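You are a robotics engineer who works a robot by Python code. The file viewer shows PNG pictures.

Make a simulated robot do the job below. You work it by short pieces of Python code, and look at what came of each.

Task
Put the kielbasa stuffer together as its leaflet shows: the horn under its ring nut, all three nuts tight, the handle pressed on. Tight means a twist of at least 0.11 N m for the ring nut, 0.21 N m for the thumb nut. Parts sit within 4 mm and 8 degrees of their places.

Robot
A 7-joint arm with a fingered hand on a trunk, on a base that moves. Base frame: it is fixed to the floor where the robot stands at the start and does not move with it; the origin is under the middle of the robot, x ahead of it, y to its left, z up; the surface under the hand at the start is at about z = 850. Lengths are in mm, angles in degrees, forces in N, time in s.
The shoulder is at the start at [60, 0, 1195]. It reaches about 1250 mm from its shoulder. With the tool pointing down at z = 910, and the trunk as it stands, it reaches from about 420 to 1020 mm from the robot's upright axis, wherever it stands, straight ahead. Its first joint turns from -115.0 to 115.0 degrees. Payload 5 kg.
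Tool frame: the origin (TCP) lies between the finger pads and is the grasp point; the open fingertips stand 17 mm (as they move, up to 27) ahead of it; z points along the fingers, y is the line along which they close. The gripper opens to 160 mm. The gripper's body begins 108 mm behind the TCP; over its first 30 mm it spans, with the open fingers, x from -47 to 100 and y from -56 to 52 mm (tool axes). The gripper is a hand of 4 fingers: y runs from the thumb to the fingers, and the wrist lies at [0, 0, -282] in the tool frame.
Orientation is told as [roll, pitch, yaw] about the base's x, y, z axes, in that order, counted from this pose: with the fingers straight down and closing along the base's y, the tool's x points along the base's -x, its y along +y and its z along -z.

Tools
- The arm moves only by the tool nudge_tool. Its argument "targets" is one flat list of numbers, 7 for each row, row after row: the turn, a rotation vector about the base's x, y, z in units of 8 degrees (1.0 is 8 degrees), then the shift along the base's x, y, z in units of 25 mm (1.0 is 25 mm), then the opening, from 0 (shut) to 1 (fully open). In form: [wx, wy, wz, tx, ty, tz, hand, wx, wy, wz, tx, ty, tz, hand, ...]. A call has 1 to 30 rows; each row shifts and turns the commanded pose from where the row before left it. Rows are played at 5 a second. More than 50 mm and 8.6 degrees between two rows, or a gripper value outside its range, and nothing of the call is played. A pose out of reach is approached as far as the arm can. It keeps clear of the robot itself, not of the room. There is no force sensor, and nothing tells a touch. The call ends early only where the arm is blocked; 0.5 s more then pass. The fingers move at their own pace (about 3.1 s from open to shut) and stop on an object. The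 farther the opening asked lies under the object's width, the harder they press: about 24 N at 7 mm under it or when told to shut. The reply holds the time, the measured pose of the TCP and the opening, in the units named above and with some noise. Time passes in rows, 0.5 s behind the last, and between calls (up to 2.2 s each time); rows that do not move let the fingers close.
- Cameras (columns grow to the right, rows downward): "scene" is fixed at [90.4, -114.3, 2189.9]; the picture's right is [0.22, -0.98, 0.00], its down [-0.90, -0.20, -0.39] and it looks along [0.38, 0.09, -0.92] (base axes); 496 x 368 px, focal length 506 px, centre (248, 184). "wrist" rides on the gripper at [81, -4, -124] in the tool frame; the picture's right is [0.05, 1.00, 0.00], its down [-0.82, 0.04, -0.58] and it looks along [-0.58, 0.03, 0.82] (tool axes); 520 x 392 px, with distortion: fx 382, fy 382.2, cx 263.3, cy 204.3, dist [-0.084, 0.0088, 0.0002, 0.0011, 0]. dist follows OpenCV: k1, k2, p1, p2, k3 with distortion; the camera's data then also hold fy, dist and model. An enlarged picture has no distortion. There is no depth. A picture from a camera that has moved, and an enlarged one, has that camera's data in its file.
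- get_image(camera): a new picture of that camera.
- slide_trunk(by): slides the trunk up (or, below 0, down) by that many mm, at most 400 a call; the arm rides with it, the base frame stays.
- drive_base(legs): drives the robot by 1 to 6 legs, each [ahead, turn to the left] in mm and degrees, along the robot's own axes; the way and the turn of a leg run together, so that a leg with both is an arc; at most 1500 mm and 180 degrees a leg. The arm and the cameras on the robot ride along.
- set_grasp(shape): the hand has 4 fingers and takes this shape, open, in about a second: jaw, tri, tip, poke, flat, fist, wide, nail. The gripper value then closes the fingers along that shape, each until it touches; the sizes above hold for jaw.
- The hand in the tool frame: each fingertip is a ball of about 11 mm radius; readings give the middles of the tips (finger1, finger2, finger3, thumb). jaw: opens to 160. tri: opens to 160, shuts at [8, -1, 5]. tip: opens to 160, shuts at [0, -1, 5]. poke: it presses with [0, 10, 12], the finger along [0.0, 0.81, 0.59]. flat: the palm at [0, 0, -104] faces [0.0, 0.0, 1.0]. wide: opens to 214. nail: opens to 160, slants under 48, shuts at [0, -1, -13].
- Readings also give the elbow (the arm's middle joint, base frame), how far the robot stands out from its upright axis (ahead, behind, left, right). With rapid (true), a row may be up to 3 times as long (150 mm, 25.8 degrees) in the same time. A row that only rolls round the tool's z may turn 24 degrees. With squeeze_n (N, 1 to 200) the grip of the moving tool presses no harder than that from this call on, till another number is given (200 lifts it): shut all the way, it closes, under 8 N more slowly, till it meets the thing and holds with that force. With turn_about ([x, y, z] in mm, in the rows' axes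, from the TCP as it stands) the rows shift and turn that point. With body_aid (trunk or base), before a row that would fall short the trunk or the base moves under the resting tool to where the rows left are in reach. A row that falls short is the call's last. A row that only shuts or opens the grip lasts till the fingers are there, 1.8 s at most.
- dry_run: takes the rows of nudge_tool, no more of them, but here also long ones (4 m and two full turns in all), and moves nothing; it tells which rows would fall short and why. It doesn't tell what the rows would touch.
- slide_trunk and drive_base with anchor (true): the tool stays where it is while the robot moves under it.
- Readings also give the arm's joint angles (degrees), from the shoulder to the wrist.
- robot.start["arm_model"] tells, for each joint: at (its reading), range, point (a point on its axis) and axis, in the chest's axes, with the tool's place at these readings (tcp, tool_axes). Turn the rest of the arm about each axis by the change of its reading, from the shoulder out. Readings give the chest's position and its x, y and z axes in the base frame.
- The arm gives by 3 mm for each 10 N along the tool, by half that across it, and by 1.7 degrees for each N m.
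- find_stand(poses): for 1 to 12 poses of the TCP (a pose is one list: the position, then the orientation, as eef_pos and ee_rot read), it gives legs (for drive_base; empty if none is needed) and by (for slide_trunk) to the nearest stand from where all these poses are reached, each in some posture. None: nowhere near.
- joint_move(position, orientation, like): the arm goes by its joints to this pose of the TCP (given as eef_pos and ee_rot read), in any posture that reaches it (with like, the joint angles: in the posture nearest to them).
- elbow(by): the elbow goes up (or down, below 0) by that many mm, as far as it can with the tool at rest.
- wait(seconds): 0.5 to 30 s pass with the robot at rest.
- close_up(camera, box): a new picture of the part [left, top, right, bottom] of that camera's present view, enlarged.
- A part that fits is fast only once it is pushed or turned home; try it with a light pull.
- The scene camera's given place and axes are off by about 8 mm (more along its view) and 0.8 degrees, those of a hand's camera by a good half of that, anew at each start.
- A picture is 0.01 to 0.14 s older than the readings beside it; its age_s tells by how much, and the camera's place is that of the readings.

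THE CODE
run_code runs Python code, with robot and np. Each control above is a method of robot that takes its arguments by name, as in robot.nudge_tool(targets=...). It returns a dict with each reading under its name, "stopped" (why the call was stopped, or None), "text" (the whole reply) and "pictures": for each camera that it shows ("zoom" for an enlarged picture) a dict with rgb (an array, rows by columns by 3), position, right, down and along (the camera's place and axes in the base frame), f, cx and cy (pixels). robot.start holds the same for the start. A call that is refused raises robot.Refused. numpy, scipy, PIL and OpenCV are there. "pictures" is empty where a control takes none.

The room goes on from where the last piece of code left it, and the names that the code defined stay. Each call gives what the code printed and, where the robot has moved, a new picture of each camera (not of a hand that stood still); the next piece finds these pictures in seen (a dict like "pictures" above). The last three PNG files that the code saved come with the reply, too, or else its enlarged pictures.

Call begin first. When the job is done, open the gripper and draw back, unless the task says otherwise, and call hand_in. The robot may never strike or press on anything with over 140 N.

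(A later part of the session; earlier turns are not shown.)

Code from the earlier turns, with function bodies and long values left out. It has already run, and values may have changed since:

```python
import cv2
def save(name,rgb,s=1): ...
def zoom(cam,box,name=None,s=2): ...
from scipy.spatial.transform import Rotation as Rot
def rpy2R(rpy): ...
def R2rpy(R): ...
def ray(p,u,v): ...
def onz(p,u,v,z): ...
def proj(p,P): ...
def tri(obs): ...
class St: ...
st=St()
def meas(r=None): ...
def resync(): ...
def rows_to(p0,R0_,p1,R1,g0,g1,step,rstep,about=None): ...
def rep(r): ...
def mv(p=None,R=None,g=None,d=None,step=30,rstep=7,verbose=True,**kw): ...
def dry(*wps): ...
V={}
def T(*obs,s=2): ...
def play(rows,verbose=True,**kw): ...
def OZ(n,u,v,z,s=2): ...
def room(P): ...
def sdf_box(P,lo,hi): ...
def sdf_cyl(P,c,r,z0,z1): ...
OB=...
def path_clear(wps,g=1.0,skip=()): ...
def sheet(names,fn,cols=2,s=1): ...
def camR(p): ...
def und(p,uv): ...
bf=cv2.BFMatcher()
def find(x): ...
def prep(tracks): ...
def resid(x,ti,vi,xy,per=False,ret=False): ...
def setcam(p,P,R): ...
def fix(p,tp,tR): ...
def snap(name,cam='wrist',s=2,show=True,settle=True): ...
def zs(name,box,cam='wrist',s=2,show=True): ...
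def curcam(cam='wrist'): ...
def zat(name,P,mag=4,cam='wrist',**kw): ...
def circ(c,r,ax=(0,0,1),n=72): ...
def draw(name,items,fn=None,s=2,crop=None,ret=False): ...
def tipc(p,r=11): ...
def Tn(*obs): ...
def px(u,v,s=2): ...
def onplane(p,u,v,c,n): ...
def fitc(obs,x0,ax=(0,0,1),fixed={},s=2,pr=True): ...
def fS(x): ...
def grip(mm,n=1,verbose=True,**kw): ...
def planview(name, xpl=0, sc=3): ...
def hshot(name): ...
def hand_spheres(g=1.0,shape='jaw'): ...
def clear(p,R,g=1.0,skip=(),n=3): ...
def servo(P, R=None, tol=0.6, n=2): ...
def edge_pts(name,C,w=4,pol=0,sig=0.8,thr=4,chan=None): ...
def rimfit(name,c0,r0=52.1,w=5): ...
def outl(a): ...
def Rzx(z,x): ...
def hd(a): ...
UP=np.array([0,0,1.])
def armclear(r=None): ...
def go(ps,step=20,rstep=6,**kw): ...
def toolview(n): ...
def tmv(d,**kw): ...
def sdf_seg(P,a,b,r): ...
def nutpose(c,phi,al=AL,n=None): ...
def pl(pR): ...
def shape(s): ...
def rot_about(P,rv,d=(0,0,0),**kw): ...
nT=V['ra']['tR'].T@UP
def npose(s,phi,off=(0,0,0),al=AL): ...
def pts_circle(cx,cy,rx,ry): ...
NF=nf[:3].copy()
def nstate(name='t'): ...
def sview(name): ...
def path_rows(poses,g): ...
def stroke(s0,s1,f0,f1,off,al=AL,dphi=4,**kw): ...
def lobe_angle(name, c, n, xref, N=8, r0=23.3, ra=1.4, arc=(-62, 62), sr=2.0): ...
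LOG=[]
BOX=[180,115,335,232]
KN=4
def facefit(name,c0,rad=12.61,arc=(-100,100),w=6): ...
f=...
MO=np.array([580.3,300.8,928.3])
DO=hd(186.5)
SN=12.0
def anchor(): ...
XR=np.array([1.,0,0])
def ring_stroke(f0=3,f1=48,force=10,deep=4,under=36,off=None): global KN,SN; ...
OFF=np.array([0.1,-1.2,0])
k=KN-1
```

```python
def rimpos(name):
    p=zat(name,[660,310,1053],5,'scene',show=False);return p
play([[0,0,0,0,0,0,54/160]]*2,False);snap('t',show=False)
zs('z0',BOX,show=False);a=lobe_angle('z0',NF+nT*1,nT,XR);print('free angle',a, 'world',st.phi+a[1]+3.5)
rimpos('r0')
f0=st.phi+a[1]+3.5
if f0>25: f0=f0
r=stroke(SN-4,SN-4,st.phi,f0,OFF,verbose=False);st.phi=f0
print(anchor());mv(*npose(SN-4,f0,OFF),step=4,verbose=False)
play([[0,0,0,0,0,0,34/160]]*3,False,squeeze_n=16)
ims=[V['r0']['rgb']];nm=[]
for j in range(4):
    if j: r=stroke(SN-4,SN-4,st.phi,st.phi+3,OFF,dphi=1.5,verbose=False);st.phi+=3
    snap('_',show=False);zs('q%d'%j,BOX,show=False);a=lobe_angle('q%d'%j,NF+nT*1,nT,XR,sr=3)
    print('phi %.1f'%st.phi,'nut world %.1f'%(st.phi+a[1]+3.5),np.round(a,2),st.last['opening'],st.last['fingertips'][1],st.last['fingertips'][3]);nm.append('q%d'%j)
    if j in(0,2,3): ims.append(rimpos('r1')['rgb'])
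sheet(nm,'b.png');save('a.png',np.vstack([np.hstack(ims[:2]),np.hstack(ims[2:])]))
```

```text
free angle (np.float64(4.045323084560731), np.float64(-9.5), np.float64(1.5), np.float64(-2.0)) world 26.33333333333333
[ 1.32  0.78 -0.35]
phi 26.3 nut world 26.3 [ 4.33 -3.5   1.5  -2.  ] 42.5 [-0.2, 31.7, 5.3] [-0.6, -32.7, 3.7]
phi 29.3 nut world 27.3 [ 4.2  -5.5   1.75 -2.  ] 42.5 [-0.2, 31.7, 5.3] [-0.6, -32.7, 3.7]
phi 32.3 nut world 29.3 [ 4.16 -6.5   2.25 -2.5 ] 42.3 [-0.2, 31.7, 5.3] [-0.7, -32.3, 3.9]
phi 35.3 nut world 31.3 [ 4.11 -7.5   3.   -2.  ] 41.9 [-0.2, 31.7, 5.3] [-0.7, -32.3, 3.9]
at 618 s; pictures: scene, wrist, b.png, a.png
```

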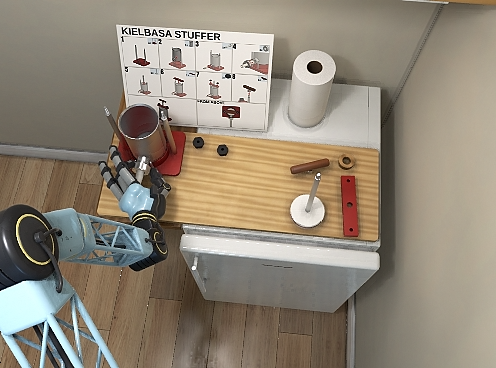

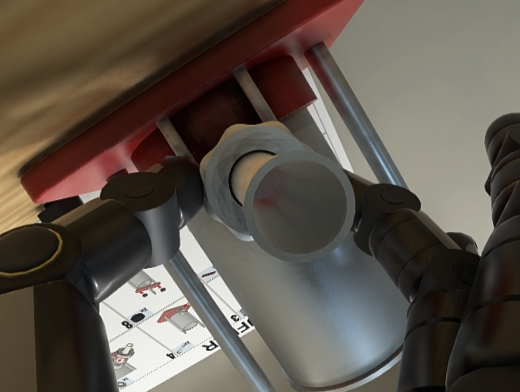

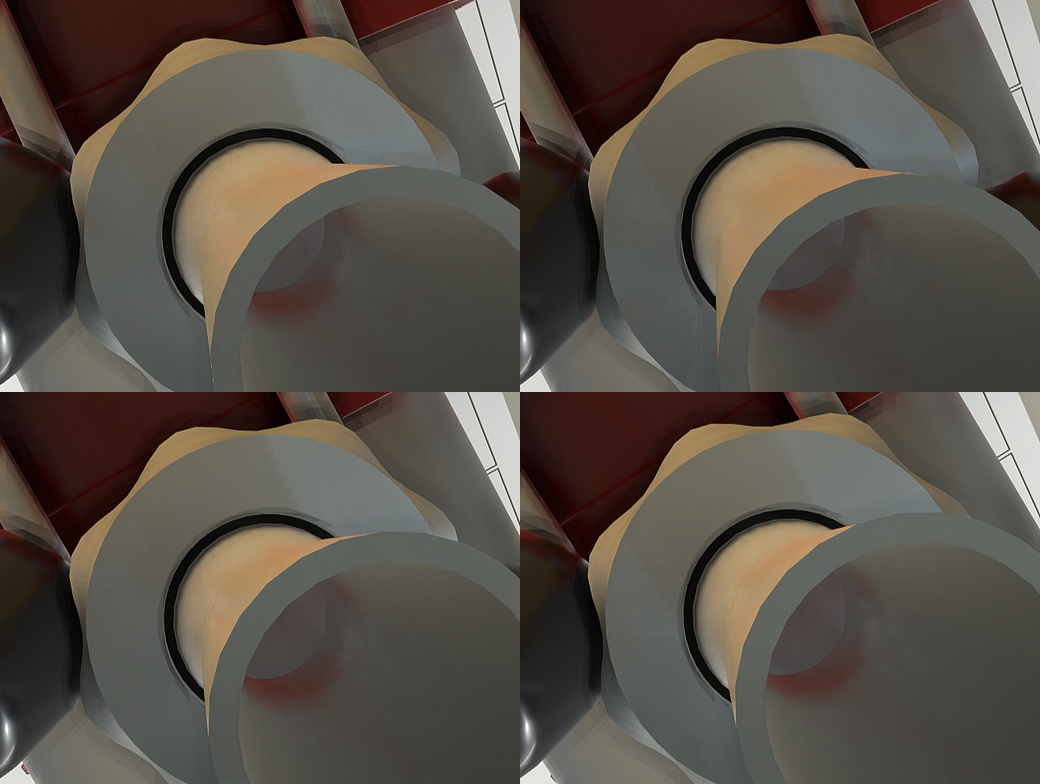

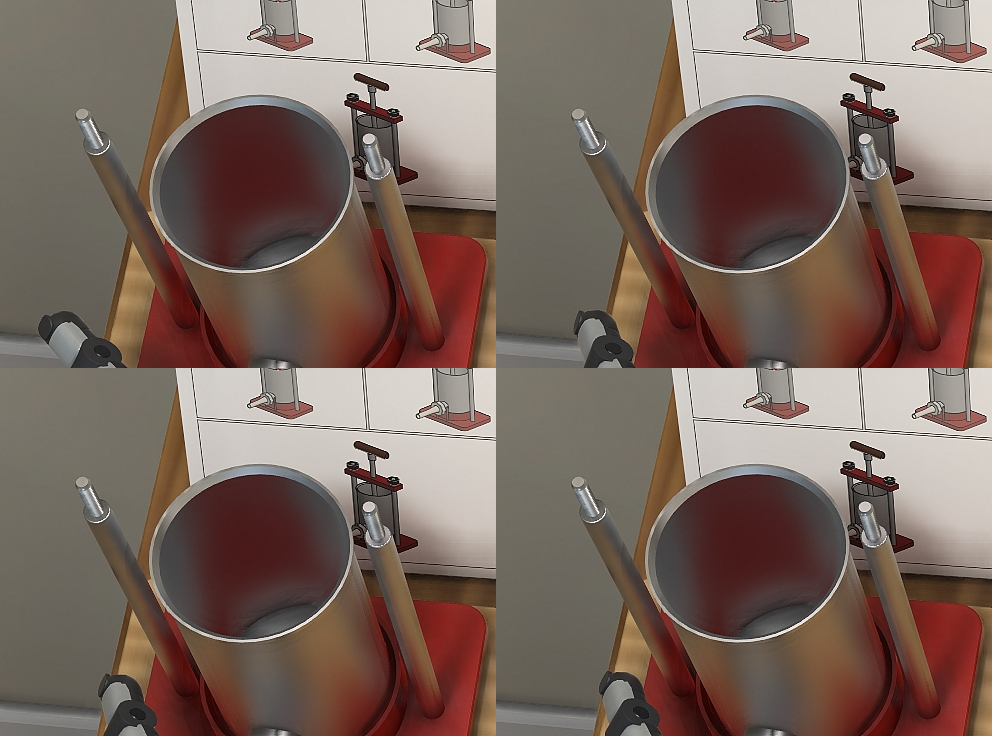

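```python
aT=XR-nT*(nT@XR);aT/=np.linalg.norm(aT);bT=np.cross(nT,aT)
def rimshift(a,b):
    A=cv2.cvtColor(a['rgb'].astype('uint8'),cv2.COLOR_RGB2GRAY).astype('float32');B=cv2.cvtColor(b['rgb'].astype('uint8'),cv2.COLOR_RGB2GRAY).astype('float32')
    t=A[200:280,150:300];m=cv2.matchTemplate(B[180:300,130:320],t,cv2.TM_CCOEFF_NORMED);m=cv2.resize(m,None,fx=8,fy=8,interpolation=cv2.INTER_CUBIC)
    i=np.unravel_index(m.argmax(),m.shape);return (np.array(i[::-1])+.5)/8-.5-20
def centre_on_nut():
    global OFF
    anchor();mv(*npose(SN-4,st.phi,OFF),step=4,verbose=False)
    snap('_',show=False);zs('z0',BOX,show=False);a=lobe_angle('z0',NF+nT*1,nT,XR,sr=4)
    OFF=OFF+st.R@(aT*(a[2]-0.3)+bT*(a[3]+0.5));f0=st.phi+a[1]+3.5
    print('free',np.round(a,2),'world',f0,'OFF',OFF);return f0
play([[0,0,0,0,0,0,54/160]]*2,False)
f0=centre_on_nut()
r=stroke(SN-4,SN-4,st.phi,f0,OFF,verbose=False);st.phi=f0
f0=centre_on_nut();r=stroke(SN-4,SN-4,st.phi,f0,OFF,verbose=False);st.phi=f0
play([[0,0,0,0,0,0,33/160]]*3,False,squeeze_n=24)
nm=[];ims=[]
for j in range(6):
    if j: r=stroke(SN-4,SN-4,st.phi,st.phi+3,OFF,dphi=1.5,verbose=False);st.phi+=3
    snap('_',show=False);zs('q%d'%j,BOX,show=False);a=lobe_angle('q%d'%j,NF+nT*1,nT,XR,sr=3);sh=rimshift(V['r0'],rimpos('r1'))
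    print('phi %.1f'%st.phi,'nut world %.1f'%(st.phi+a[1]+3.5),np.round(a,2),st.last['opening'],'rim px',sh);nm.append('q%d'%j)
    if np.linalg.norm(sh)>4 or a[1]<-14: break
sheet(nm,'b.png');sheet(['r0','r1'],'a.png')
```

```text
free [ 4.07 -7.5   1.5  -3.  ] world 31.33333333333333 OFF [-0.19  1.52  0.45]
free [ 3.93 -4.5   0.25 -0.5 ] world 30.33333333333333 OFF [-0.19  1.5   0.49]
phi 30.3 nut world 30.3 [ 4.07 -3.5   0.5  -0.5 ] 43.0 rim px [-0.31  1.06]
phi 33.3 nut world 32.3 [ 4.33 -4.5   1.   -0.5 ] 42.9 rim px [-0.19  1.19]
phi 36.3 nut world 35.3 [ 4.13 -4.5   0.75 -0.5 ] 42.9 rim px [-0.56  1.81]
phi 39.3 nut world 37.3 [ 3.77 -5.5   1.25 -0.5 ] 42.5 rim px [4.69 6.06]
at 629 s; pictures: scene, wrist, b.png, a.png
```

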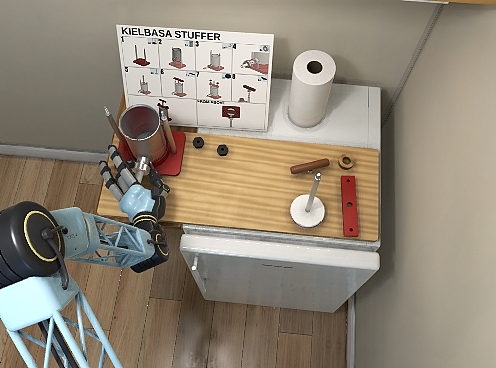

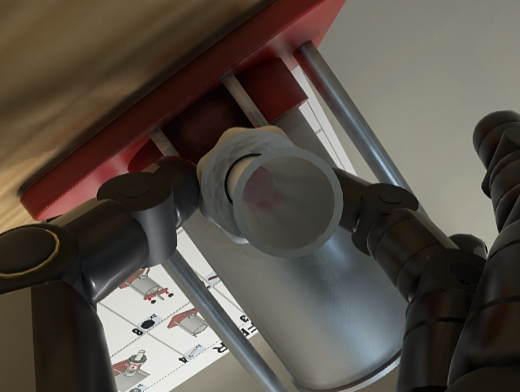

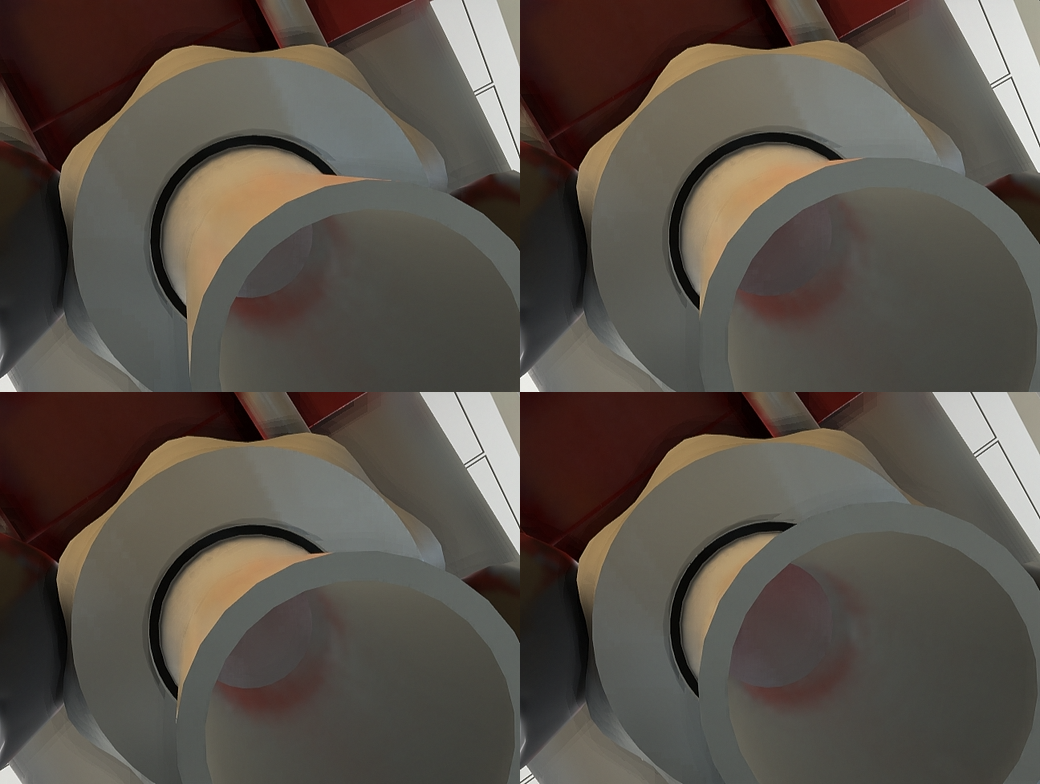

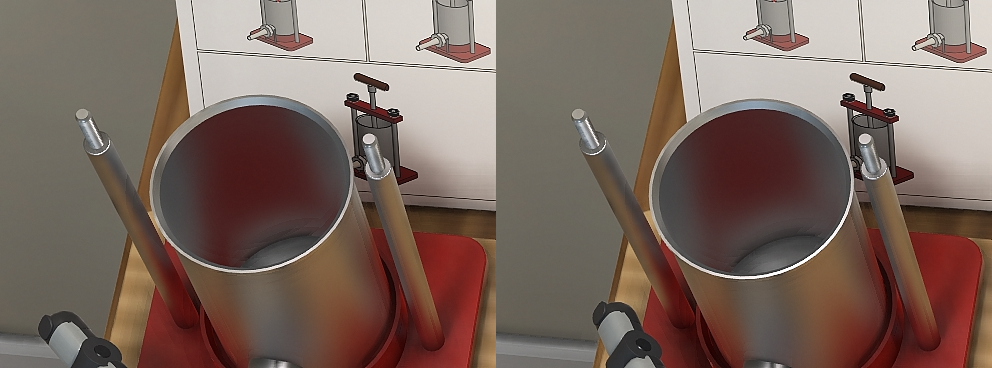

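```python
def bgshots(tag,boxes):
    out=[]
    for i,bx in enumerate(boxes): zs('%s%d'%(tag,i),bx,show=False);out.append(toolview('%s%d'%(tag,i)))
    return out
def match_pairs(na,nb):
    sf=cv2.SIFT_create(contrastThreshold=0.015,enable_precise_upscale=True);A=[];B=[]
    for a,b in zip(na,nb):
        ga,gb=[cv2.cvtColor(V[x]['rgb'].astype('uint8'),cv2.COLOR_RGB2GRAY) for x in (a,b)]
        ka,da=sf.detectAndCompute(ga,None);kb,db=sf.detectAndCompute(gb,None)
        if da is None or db is None: continue
        for m in bf.knnMatch(da,db,k=2):
            if len(m)==2 and m[0].distance<0.6*m[1].distance:
                pa,pb=np.array(ka[m[0].queryIdx].pt),np.array(kb[m[0].trainIdx].pt)
                if np.linalg.norm(pa-pb)<40: A.append(ray(V[a],*pa)[1]);B.append(ray(V[b],*pb)[1])
    return np.array(A),np.array(B)
bx=[[110,255,240,392],[20,60,220,210],[220,0,400,135],[340,40,470,170]]
ra=robot.wait(seconds=1);pa=dict(robot.get_image(camera='wrist')['pictures']['wrist']);NA=bgshots('ta',bx)
r=play([[0,0,0,0,0,0,54/160]]*3,False);st.last=rb=robot.wait(seconds=1);pb=dict(robot.get_image(camera='wrist')['pictures']['wrist']);NB=bgshots('tb',bx)
print('eef spring-back about the axis',Rot.from_matrix(meas(rb)[1]@meas(ra)[1].T).as_rotvec(degrees=True)@(-DO),'camera reading',Rot.from_matrix(camR(pb)@camR(pa).T).as_rotvec(degrees=True)@(-DO),meas(rb)[0]-meas(ra)[0])
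print(np.array(rb['joint angles'])-np.array(ra['joint angles']))
print('rim',rimshift(V['r0'],rimpos('r1')))
zs('z0',BOX,show=False);a=lobe_angle('z0',NF+nT*1,nT,XR,sr=4);print('nut world',st.phi+a[1]+3.5)
save('a.png',np.vstack([np.hstack([pa['rgb'],pb['rgb']]),np.hstack([np.clip(128+3*(pa['rgb'].astype(int)-pb['rgb']),0,255),V['z0']['rgb']])]))
sheet(['ta0','ta1','ta2','ta3'],'b.png')
```

```text
eef spring-back about the axis 0.399595644957653 camera reading 0.35075425045279635 [-0.1 -0.3  1.1]
[ 0.2  0.   0.2  0.  -0.2 -0.2  0.3]
rim [-0.31  2.56]
nut world 36.33333333333333
at 633 s; pictures: scene, wrist, a.png, b.png
```

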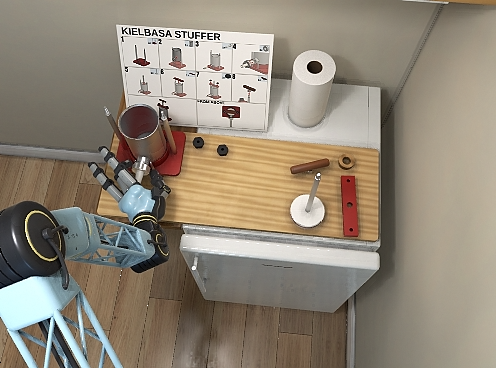

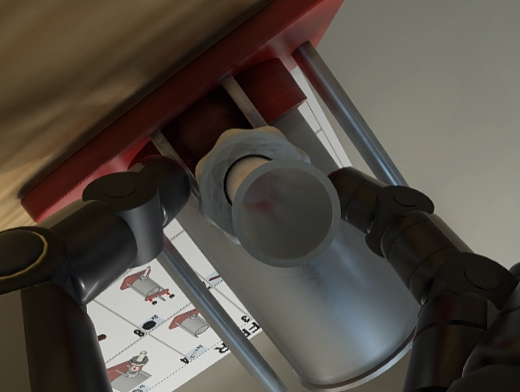

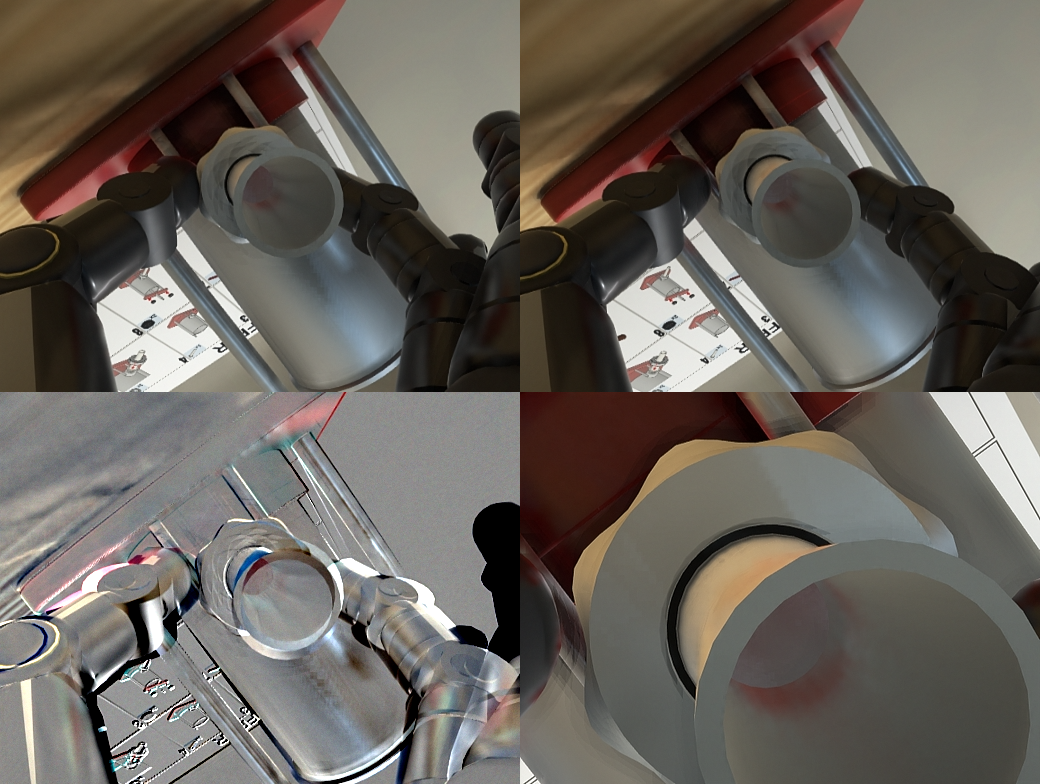

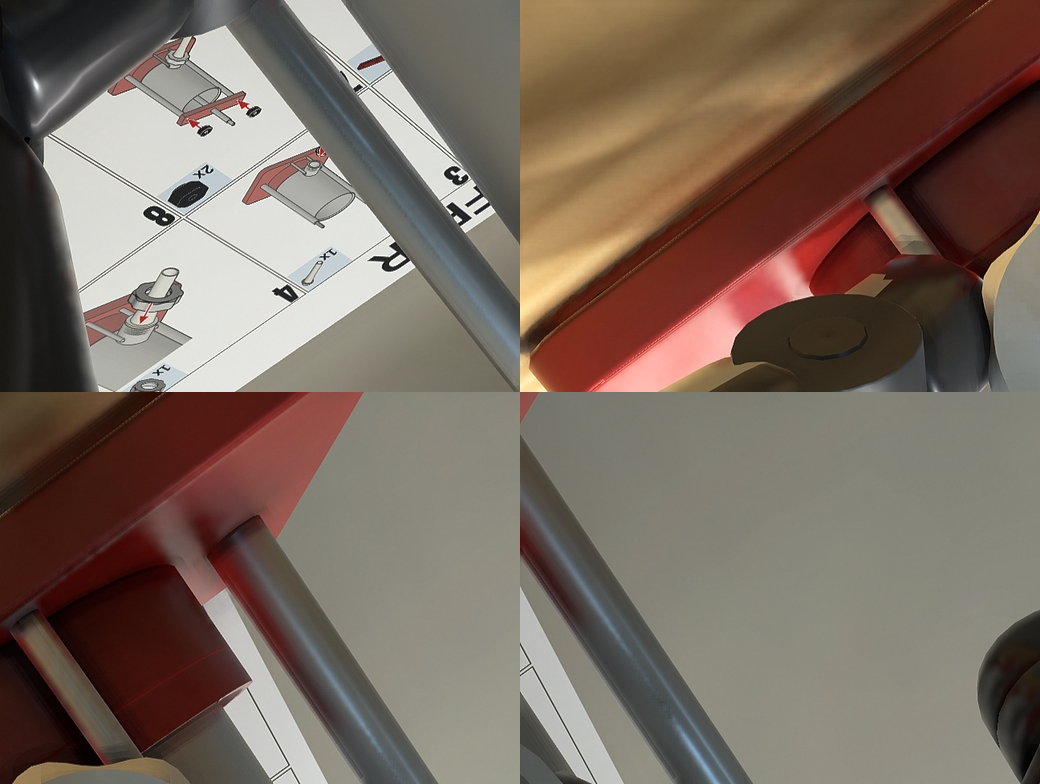

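```python
A,B=match_pairs(NA[:1],NB[:1]);rr=Rot.align_vectors(A,B)[0]
res=np.linalg.norm(rr.apply(B)-A,axis=1);m=res<np.percentile(res,80);rr=Rot.align_vectors(A[m],B[m])[0]
print(len(A),'image spring-back',rr.as_rotvec(degrees=True)@(-nT),rr.as_rotvec(degrees=True))
r=stroke(SN-4,SN+4,st.phi,3,OFF,dphi=6);anchor()
r=mv(*npose(130,3,OFF),step=10)
ps=[([470,285,1040],[0,-30,6.5]),([510,290,1090],[0,-5,6.5])]
path_clear(ps,g=54/160);go(ps,step=12,rstep=5)
snap('f1');zat('f1o',[575,301,928],3.5)
```

```text
124 image spring-back 0.4228032948104471 [-0.19  0.04  0.38]
t=634.9 pos [570.1 303.8 932.9] rot [  5.9 -62.1   1.3] open 55.3 | err [1.58 1.44 1.29] [-0.22 -0.25  0.01] | stop None
t=637.7 pos [450.9 288.7 931.7] rot [  5.9 -62.    1.2] open 55.3 | err [-0.3  -0.29  0.09] [-0.22 -0.15 -0.09] | stop None
[ 470.  285. 1040.] [(26, 'horn', 21), (49, 'board', 21), (129, 'barrel', 11)]
[ 510.  290. 1090.] [(93, 'horn', 11), (97, 'barrel', 11), (111, 'postL', 7)]
t=640.2 pos [ 470.1  282.5 1042.3] rot [ -0.3 -29.8   6.6] open 55.3 | err [ 0.1 -2.5  2.3] [-0.28  0.17 -0.05] | stop None
    elbow [36.5, 195.2, 1632.0] [-59.3, 24.8, -32.5, 124.6, 2.3, 6.8, -66.3] [(310, 'barrel'), (323, 'postR'), (324, 'postL')]
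t=641.9 pos [ 510.   287.5 1091.3] rot [-0.2 -4.9  6.6] open 55.3 | err [ 0.  -2.5  1.3] [-0.21  0.08  0.08] | stop None
    elbow [109.7, 162.1, 1614.7] [-39.6, 28.6, -18.0, 99.9, 9.2, 48.3, -78.7] [(188, 'shelf'), (266, 'postR'), (268, 'postL')]
at 642 s; pictures: scene, wrist, f1.png, f1o.png
```

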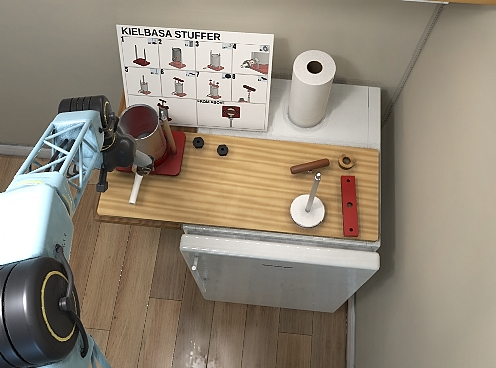

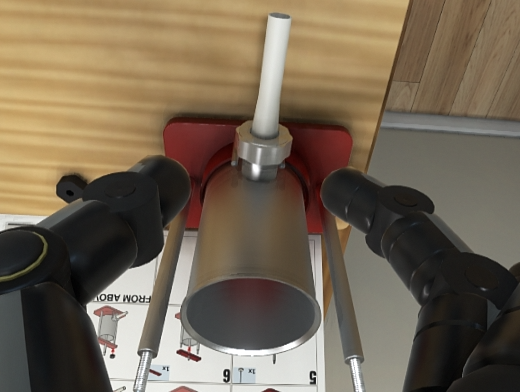

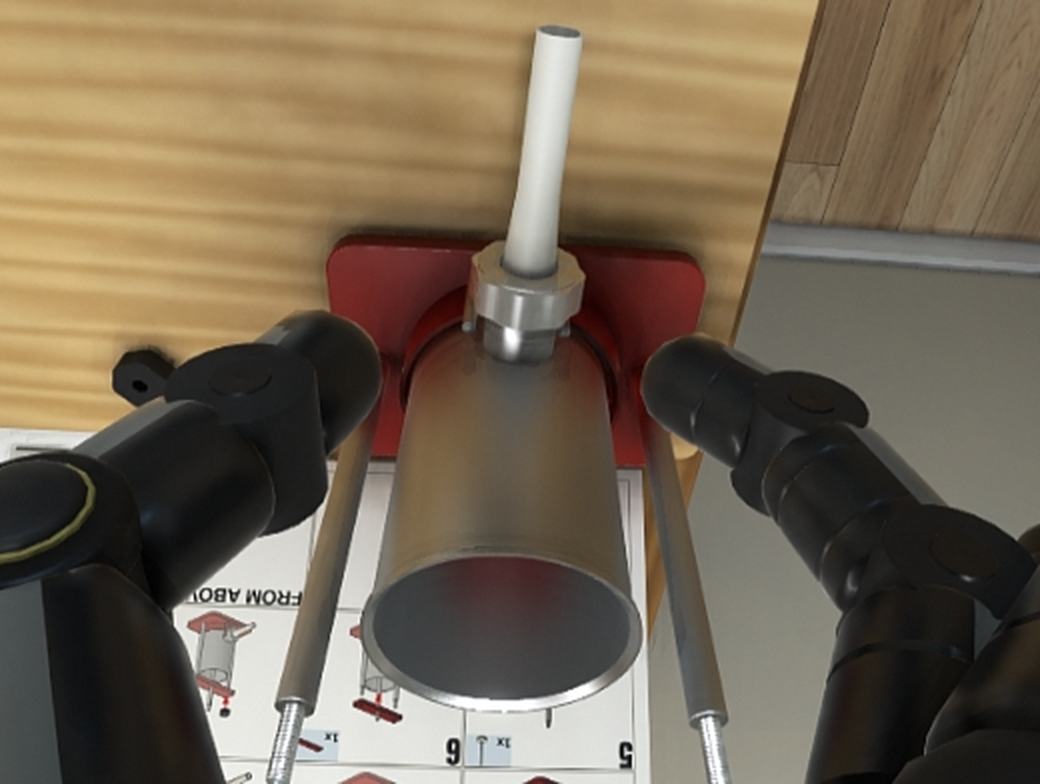

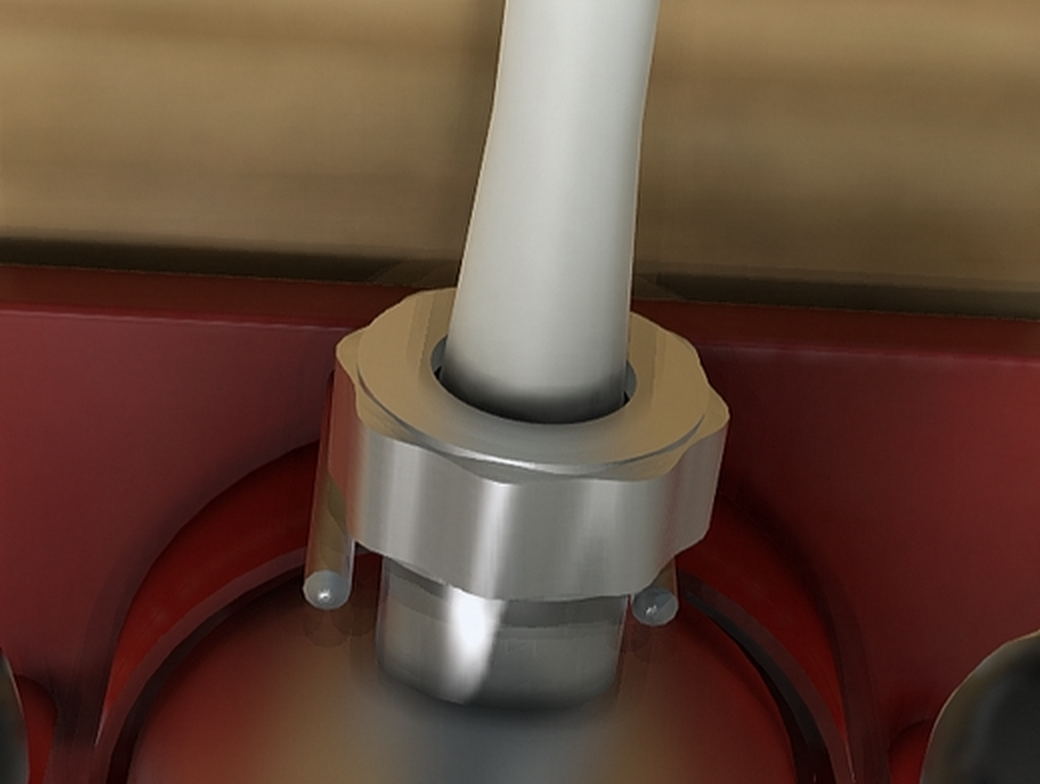

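```python
ps=[([560,120,1130],[0,-15,6.5])]
path_clear(ps,g=54/160);go(ps)
p=snap('t',show=False)
def zrot(name,box,s=2):
    p=zs(name,box,show=False);save(name+'.png',p['rgb'][::-1,::-1],s)
save('a.png',p['rgb'],2)
```

```text
[ 560.  120. 1130.] [(85, 'barrel', 6), (89, 'postR', 6), (96, 'postL', 6)]
t=644.9 pos [ 560.6  118.6 1130.7] rot [ -0.2 -14.8   6.5] open 55.3 | err [ 0.6 -1.4  0.7] [-0.21  0.18 -0.05] | stop None
    elbow [93.3, 83.5, 1644.3] [-26.7, 21.5, -19.6, 106.7, 10.0, 38.4, -94.4] [(190, 'shelf'), (309, 'postR'), (334, 'plunger')]
at 645 s; pictures: scene, wrist, a.png
```

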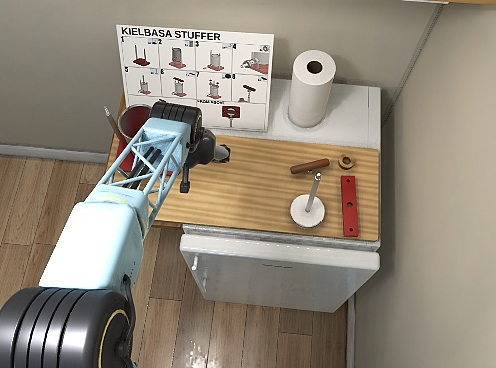

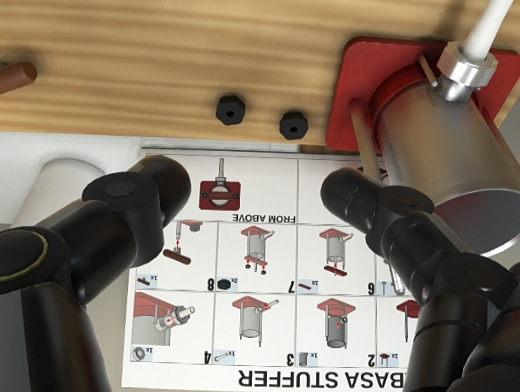

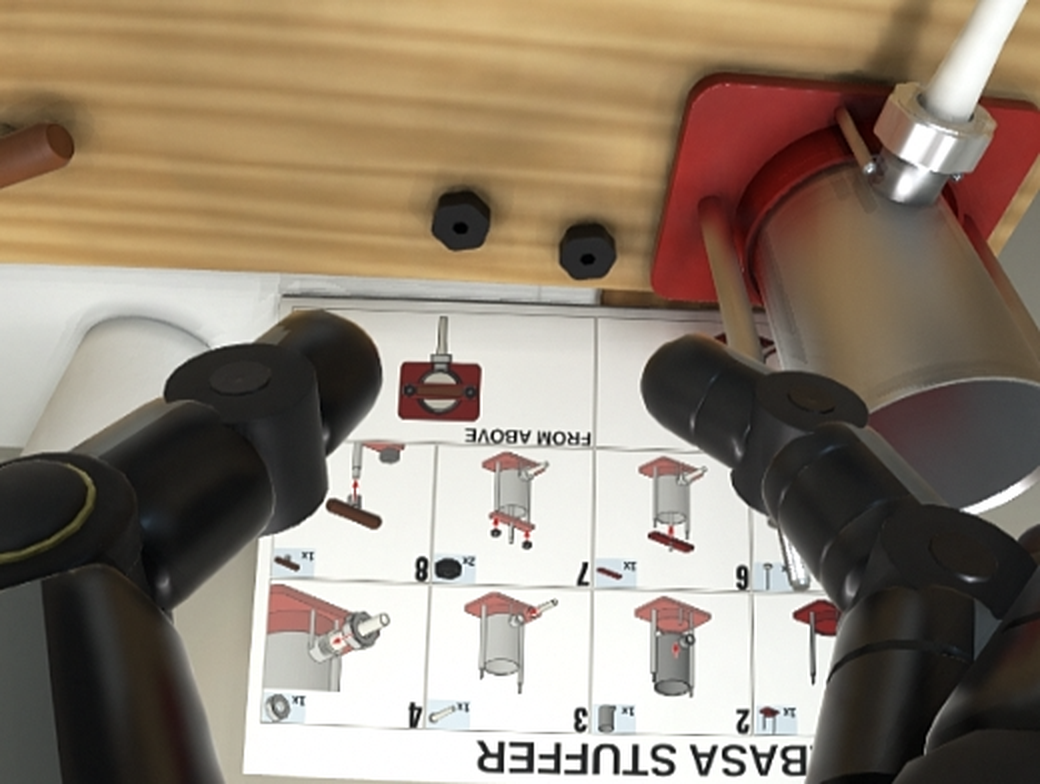

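```python
zrot('a',[213,218,299,283]);zrot('b',[292,220,378,285]);zrot('c',[178,152,264,217])
```

```text
at 645 s; pictures: a.png, b.png, c.png
```

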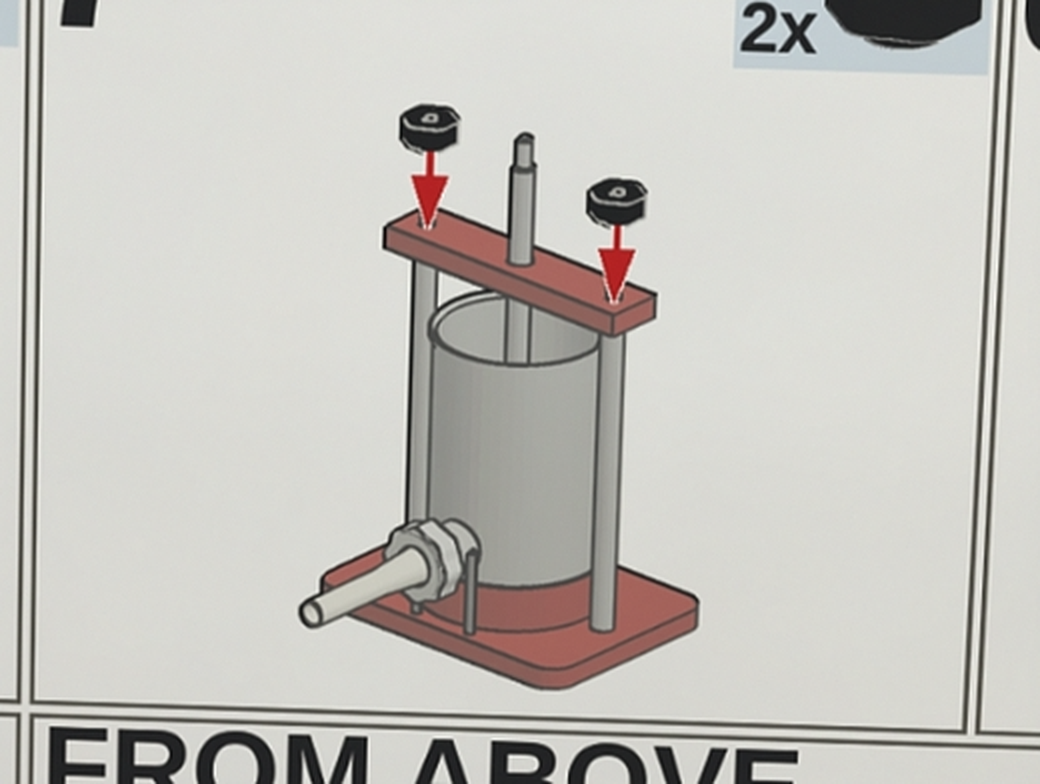

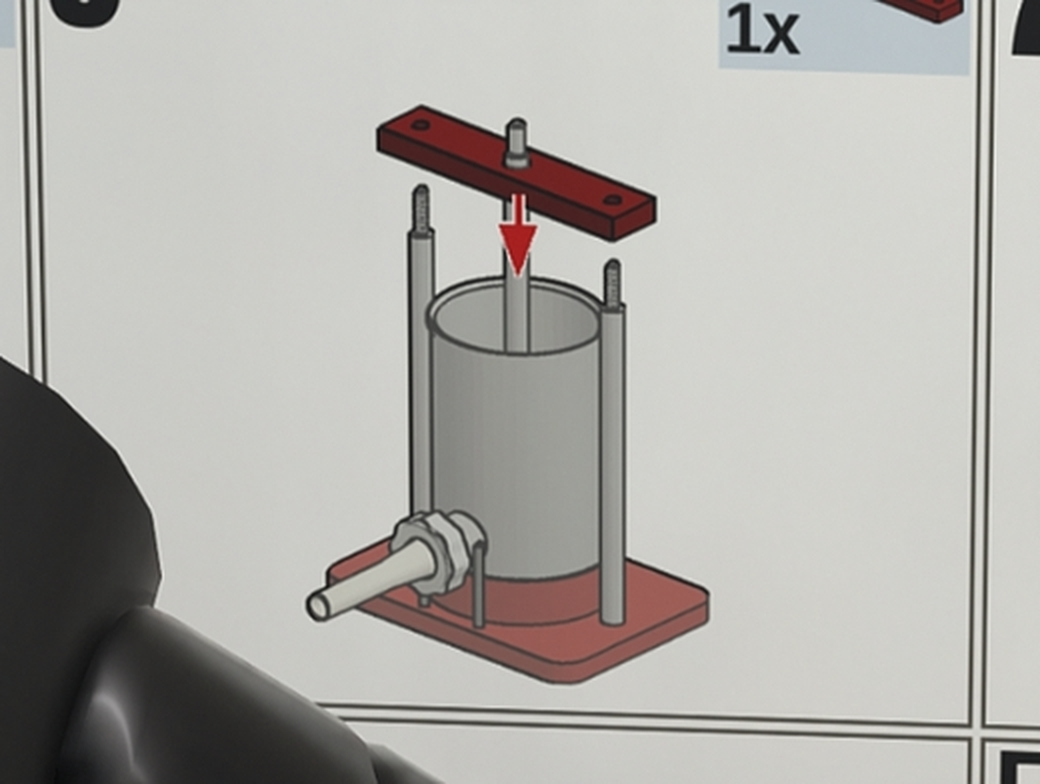

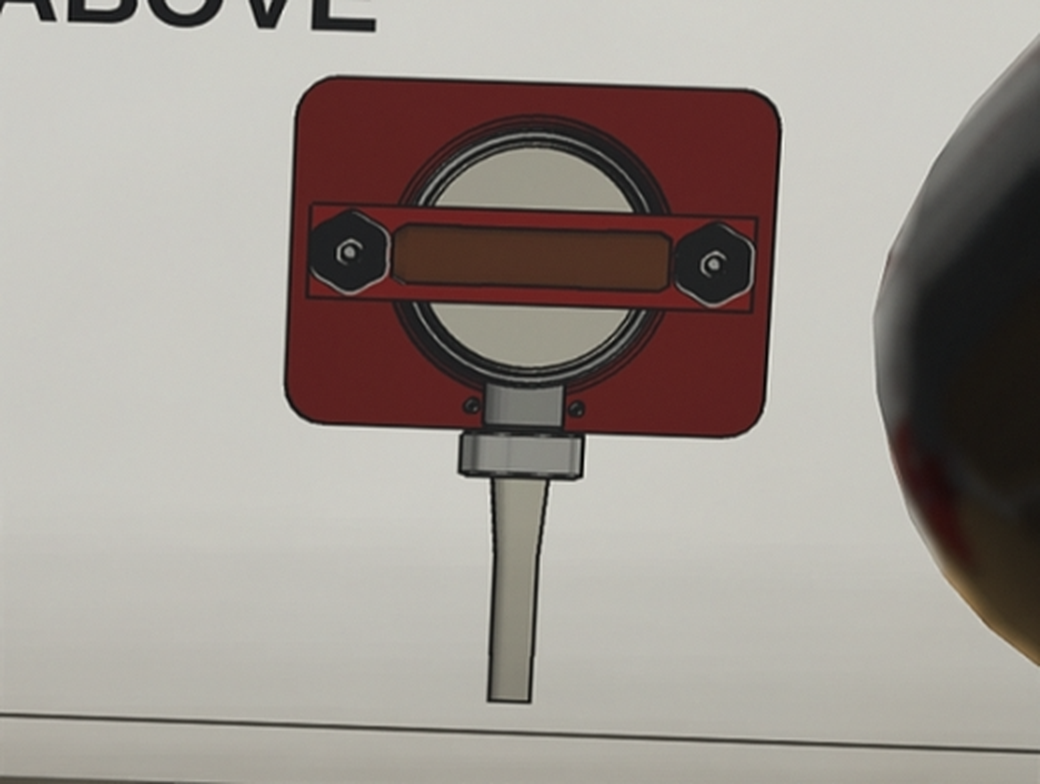

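```python
anchor();anchor()
shape('jaw');grip(56,3)
OB['ring']=lambda P:sdf_seg(P,MO+DO*5,MO-DO*12,25)
PL=np.array([574.7,-165.5,1077]);Rp=Rzx(hd(6.5),UP);Rp45=Rzx(hd(6.5)-UP,UP)
ps=[([470,30,1150],[0,0,-80]),([440,-100,1130],[0,0,-173.5]),([460,-170,1110],Rp45),(PL-60*hd(6.5),Rp)]
rest=[(PL-5*hd(6.5),Rp),(PL-5*hd(6.5)+[0,0,205],Rp),([560,298,1282],Rp),([655,309.6,1282],Rp),([655,309.6,1118],Rp)]
path_clear(ps+rest,g=56/160);r=dry(*ps,*rest)
```

```text
open 56.4 [[29.9, 38.2, 5.7], [-0.1, 38.5, 5.5], [-30.2, 37.9, 5.7], [0.1, -40.9, 4.4]]
[ 470.   30. 1150.] [(98, 'postR', 7), (128, 'barrel', 6), (163, 'plunger', 7)]
[ 440. -100. 1130.] [(73, 'plunger', 17), (206, 'shelf', 0), (213, 'postR', 17)]
[ 460. -170. 1110.] [(71, 'plunger', 16), (218, 'board', 6), (220, 'bar', 6)]
[ 515.09 -172.29 1077.  ] [(48, 'plunger', 6), (161, 'bar', 7), (168, 'board', 7)]
[ 569.73 -166.07 1077.  ] [(20, 'plunger', 6), (158, 'bar', 8), (166, 'board', 3)]
[ 569.73 -166.07 1282.  ] [(20, 'plunger', 6), (158, 'bar', 8), (166, 'board', 3)]
[ 560.  298. 1282.] [(104, 'plunger', 7), (160, 'postR', 6), (186, 'postL', 21)]
[ 655.   309.6 1282. ] [(132, 'postR', 7), (162, 'postL', 22), (169, 'shelf', 16)]
[ 655.   309.6 1118. ] [(5, 'postR', 7), (13, 'postL', 21), (22, 'barrel', 7)]
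every row is in reach
fingertips at the last pose, as now bent (base frame): [[665.0, 272.0, 1147.0], [665.0, 272.0, 1117.0], [665.0, 272.0, 1087.0], [655.0, 350.0, 1118.0]]
at 649 s; pictures: scene, wrist
```

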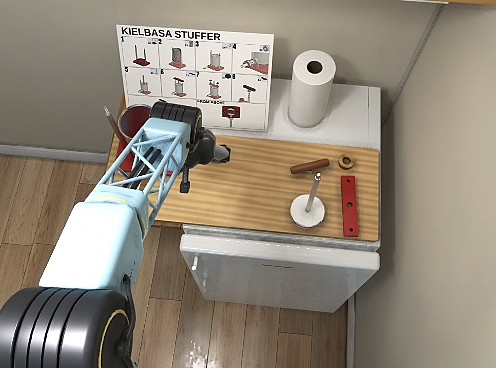

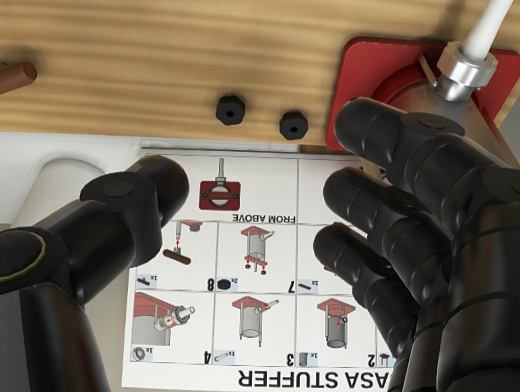

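```python
go(ps,step=18,rstep=6)
print(anchor());p=snap('t',show=False)
draw('t',[circ([574.8,-165.5,886.3],47.2),circ([574.6,-165.4,1133.4],4),circ([574.6,-165.4,1117],7)]+tipc(p))
```

```text
t=652.7 pos [ 470.    30.1 1150.3] rot [  0.3   0.1 -80.3] open 56.4 | err [-0.   0.1  0.3] [ 0.15 -0.28 -0.3 ] | stop None
    elbow [67.1, 101.3, 1653.5] [-37.9, 20.2, -42.2, 109.5, 16.5, 56.1, -21.9] [(210, 'shelf'), (311, 'plunger'), (375, 'postR')]
t=656.4 pos [ 439.7  -98.7 1129.5] rot [   0.1   -0.1 -173.9] open 56.4 | err [-0.3  1.3 -0.5] [-0.11  0.09 -0.4 ] | stop None
    elbow [107.1, 138.2, 1627.6] [-41.6, 28.2, -64.9, 113.7, 30.3, 57.4, 45.6] [(256, 'plunger'), (256, 'shelf'), (322, 'rwall')]
t=658.5 pos [ 457.3 -169.6 1109.8] rot [   0.2   45.  -173.2] open 56.4 | err [-2.7  0.4 -0.2] [-0.14 -0.02  0.16] | stop None
    elbow [44.0, -3.2, 1675.0] [-10.3, 14.0, -40.7, 137.3, 105.9, 33.0, -39.7] [(249, 'rwall'), (299, 'plunger'), (423, 'fridge')]
t=660.6 pos [ 513.8 -171.7 1077.7] rot [  32.6   90.  -141.4] open 56.4 | err [-1.29  0.59  0.7 ] [ 0.   0.  -0.5] | stop None
    elbow [272.4, -55.2, 1513.9] [5.0, 45.8, -26.7, 139.4, 150.6, 101.1, -74.7] [(224, 'fridge'), (243, 'rwall'), (267, 'plunger')]
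[-1.2   0.98  0.3 ]
at 661 s; pictures: scene, wrist, t.png
```

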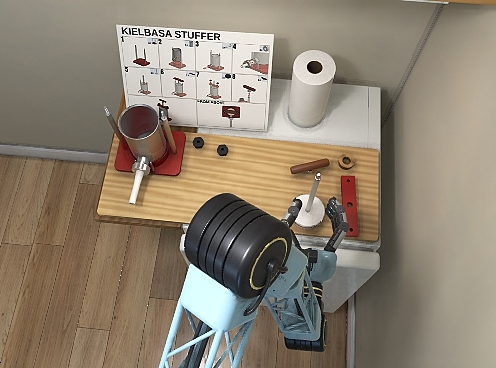

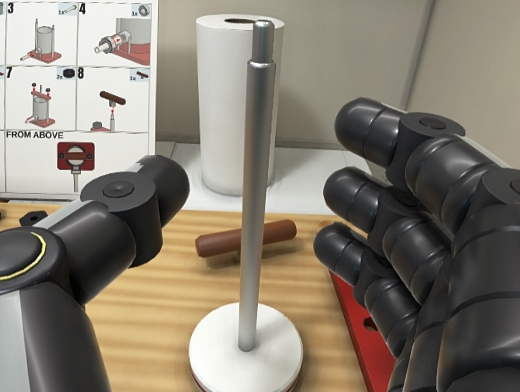

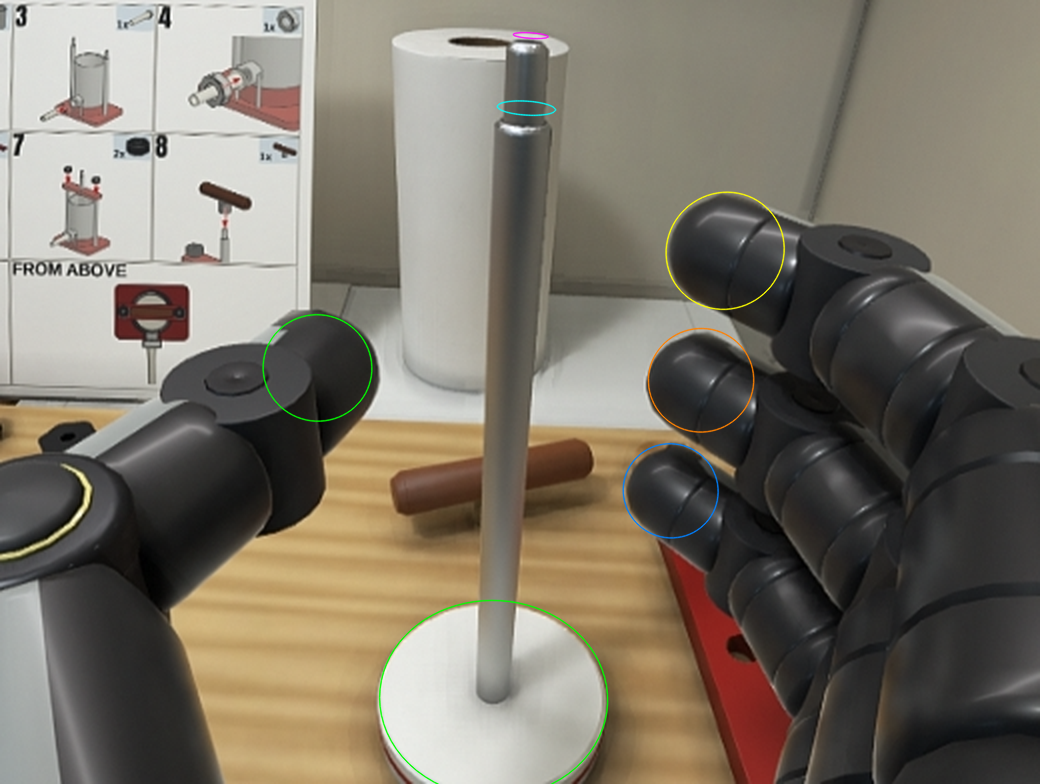

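```python
PL=np.array([574.7,-165.5,1074])
r=mv(PL-5*hd(6.5)-0.5*Rp[:,1],Rp,step=6)
p=snap('ga',show=False);print('rod in tool',p['tR'].T@(PL-p['tp']),R2rpy(p['tR']),p['tR'][:,0])
for w in (20,13,5):
    grip(w,2,squeeze_n=24);snap('g%d'%w,show=False)
sheet(['ga','g20','g13','g5'],'a.png')
```

```text
t=663.3 pos [ 570.2 -165.1 1074.9] rot [-144.2   89.8   42.4] open 56.4 | err [0.52 0.47 0.9 ] [ 0.13 -0.15  0.1 ] | stop None
rod in tool [-0.45  0.28  5.29] [-163.46   89.76   22.97] [-0. -0.  1.]
open 18.5 [[30.5, 18.2, 6.4], [0.1, 18.5, 6.0], [-30.7, 18.9, 5.6], [0.4, -21.2, 2.9]]
open 13.3 [[29.2, 16.5, 6.5], [0.1, 16.6, 5.6], [-29.9, 16.4, 6.3], [-0.1, -18.1, 3.7]]
open 12.0 [[29.9, 14.9, 4.5], [-0.3, 15.1, 6.7], [-29.5, 14.6, 5.7], [-0.1, -16.4, 2.1]]
at 669 s; pictures: scene, wrist, a.png
```

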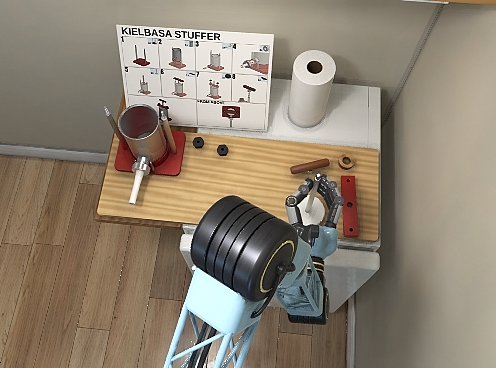

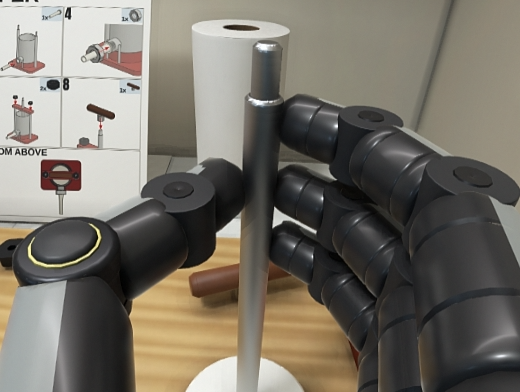

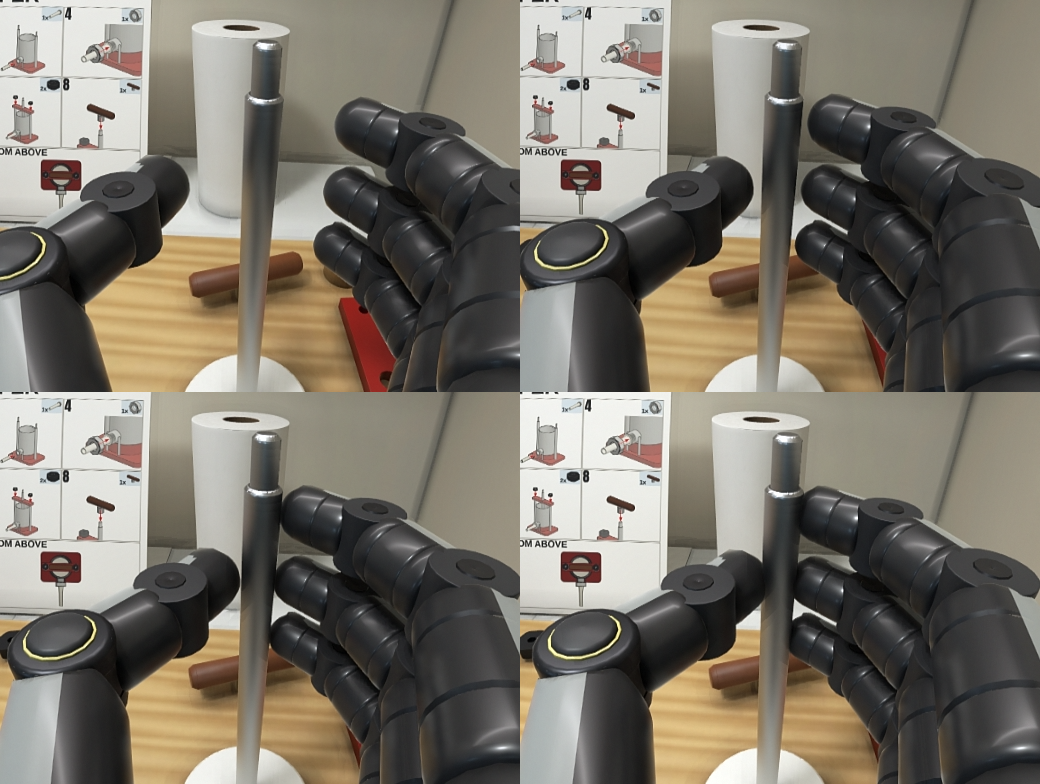

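```python
zs('pa',[170,330,330,392],show=False);p0=snap('g5',show=False)
r=mv(d=[0,0,15],step=3);snap('gb',show=False);zs('pb',[170,330,330,392],show=False)
st.last=robot.wait(seconds=2);snap('gc',show=False)
sheet(['g5','gc','pa','pb'],'a.png')
```

```text
t=671.1 pos [ 570.5 -165.1 1088.2] rot [-120.9   89.9   65.5] open 11.1 | err [ 0.82  0.47 -0.8 ] [ 0.09 -0.04 -0.1 ] | stop None
at 674 s; pictures: scene, wrist, a.png
```

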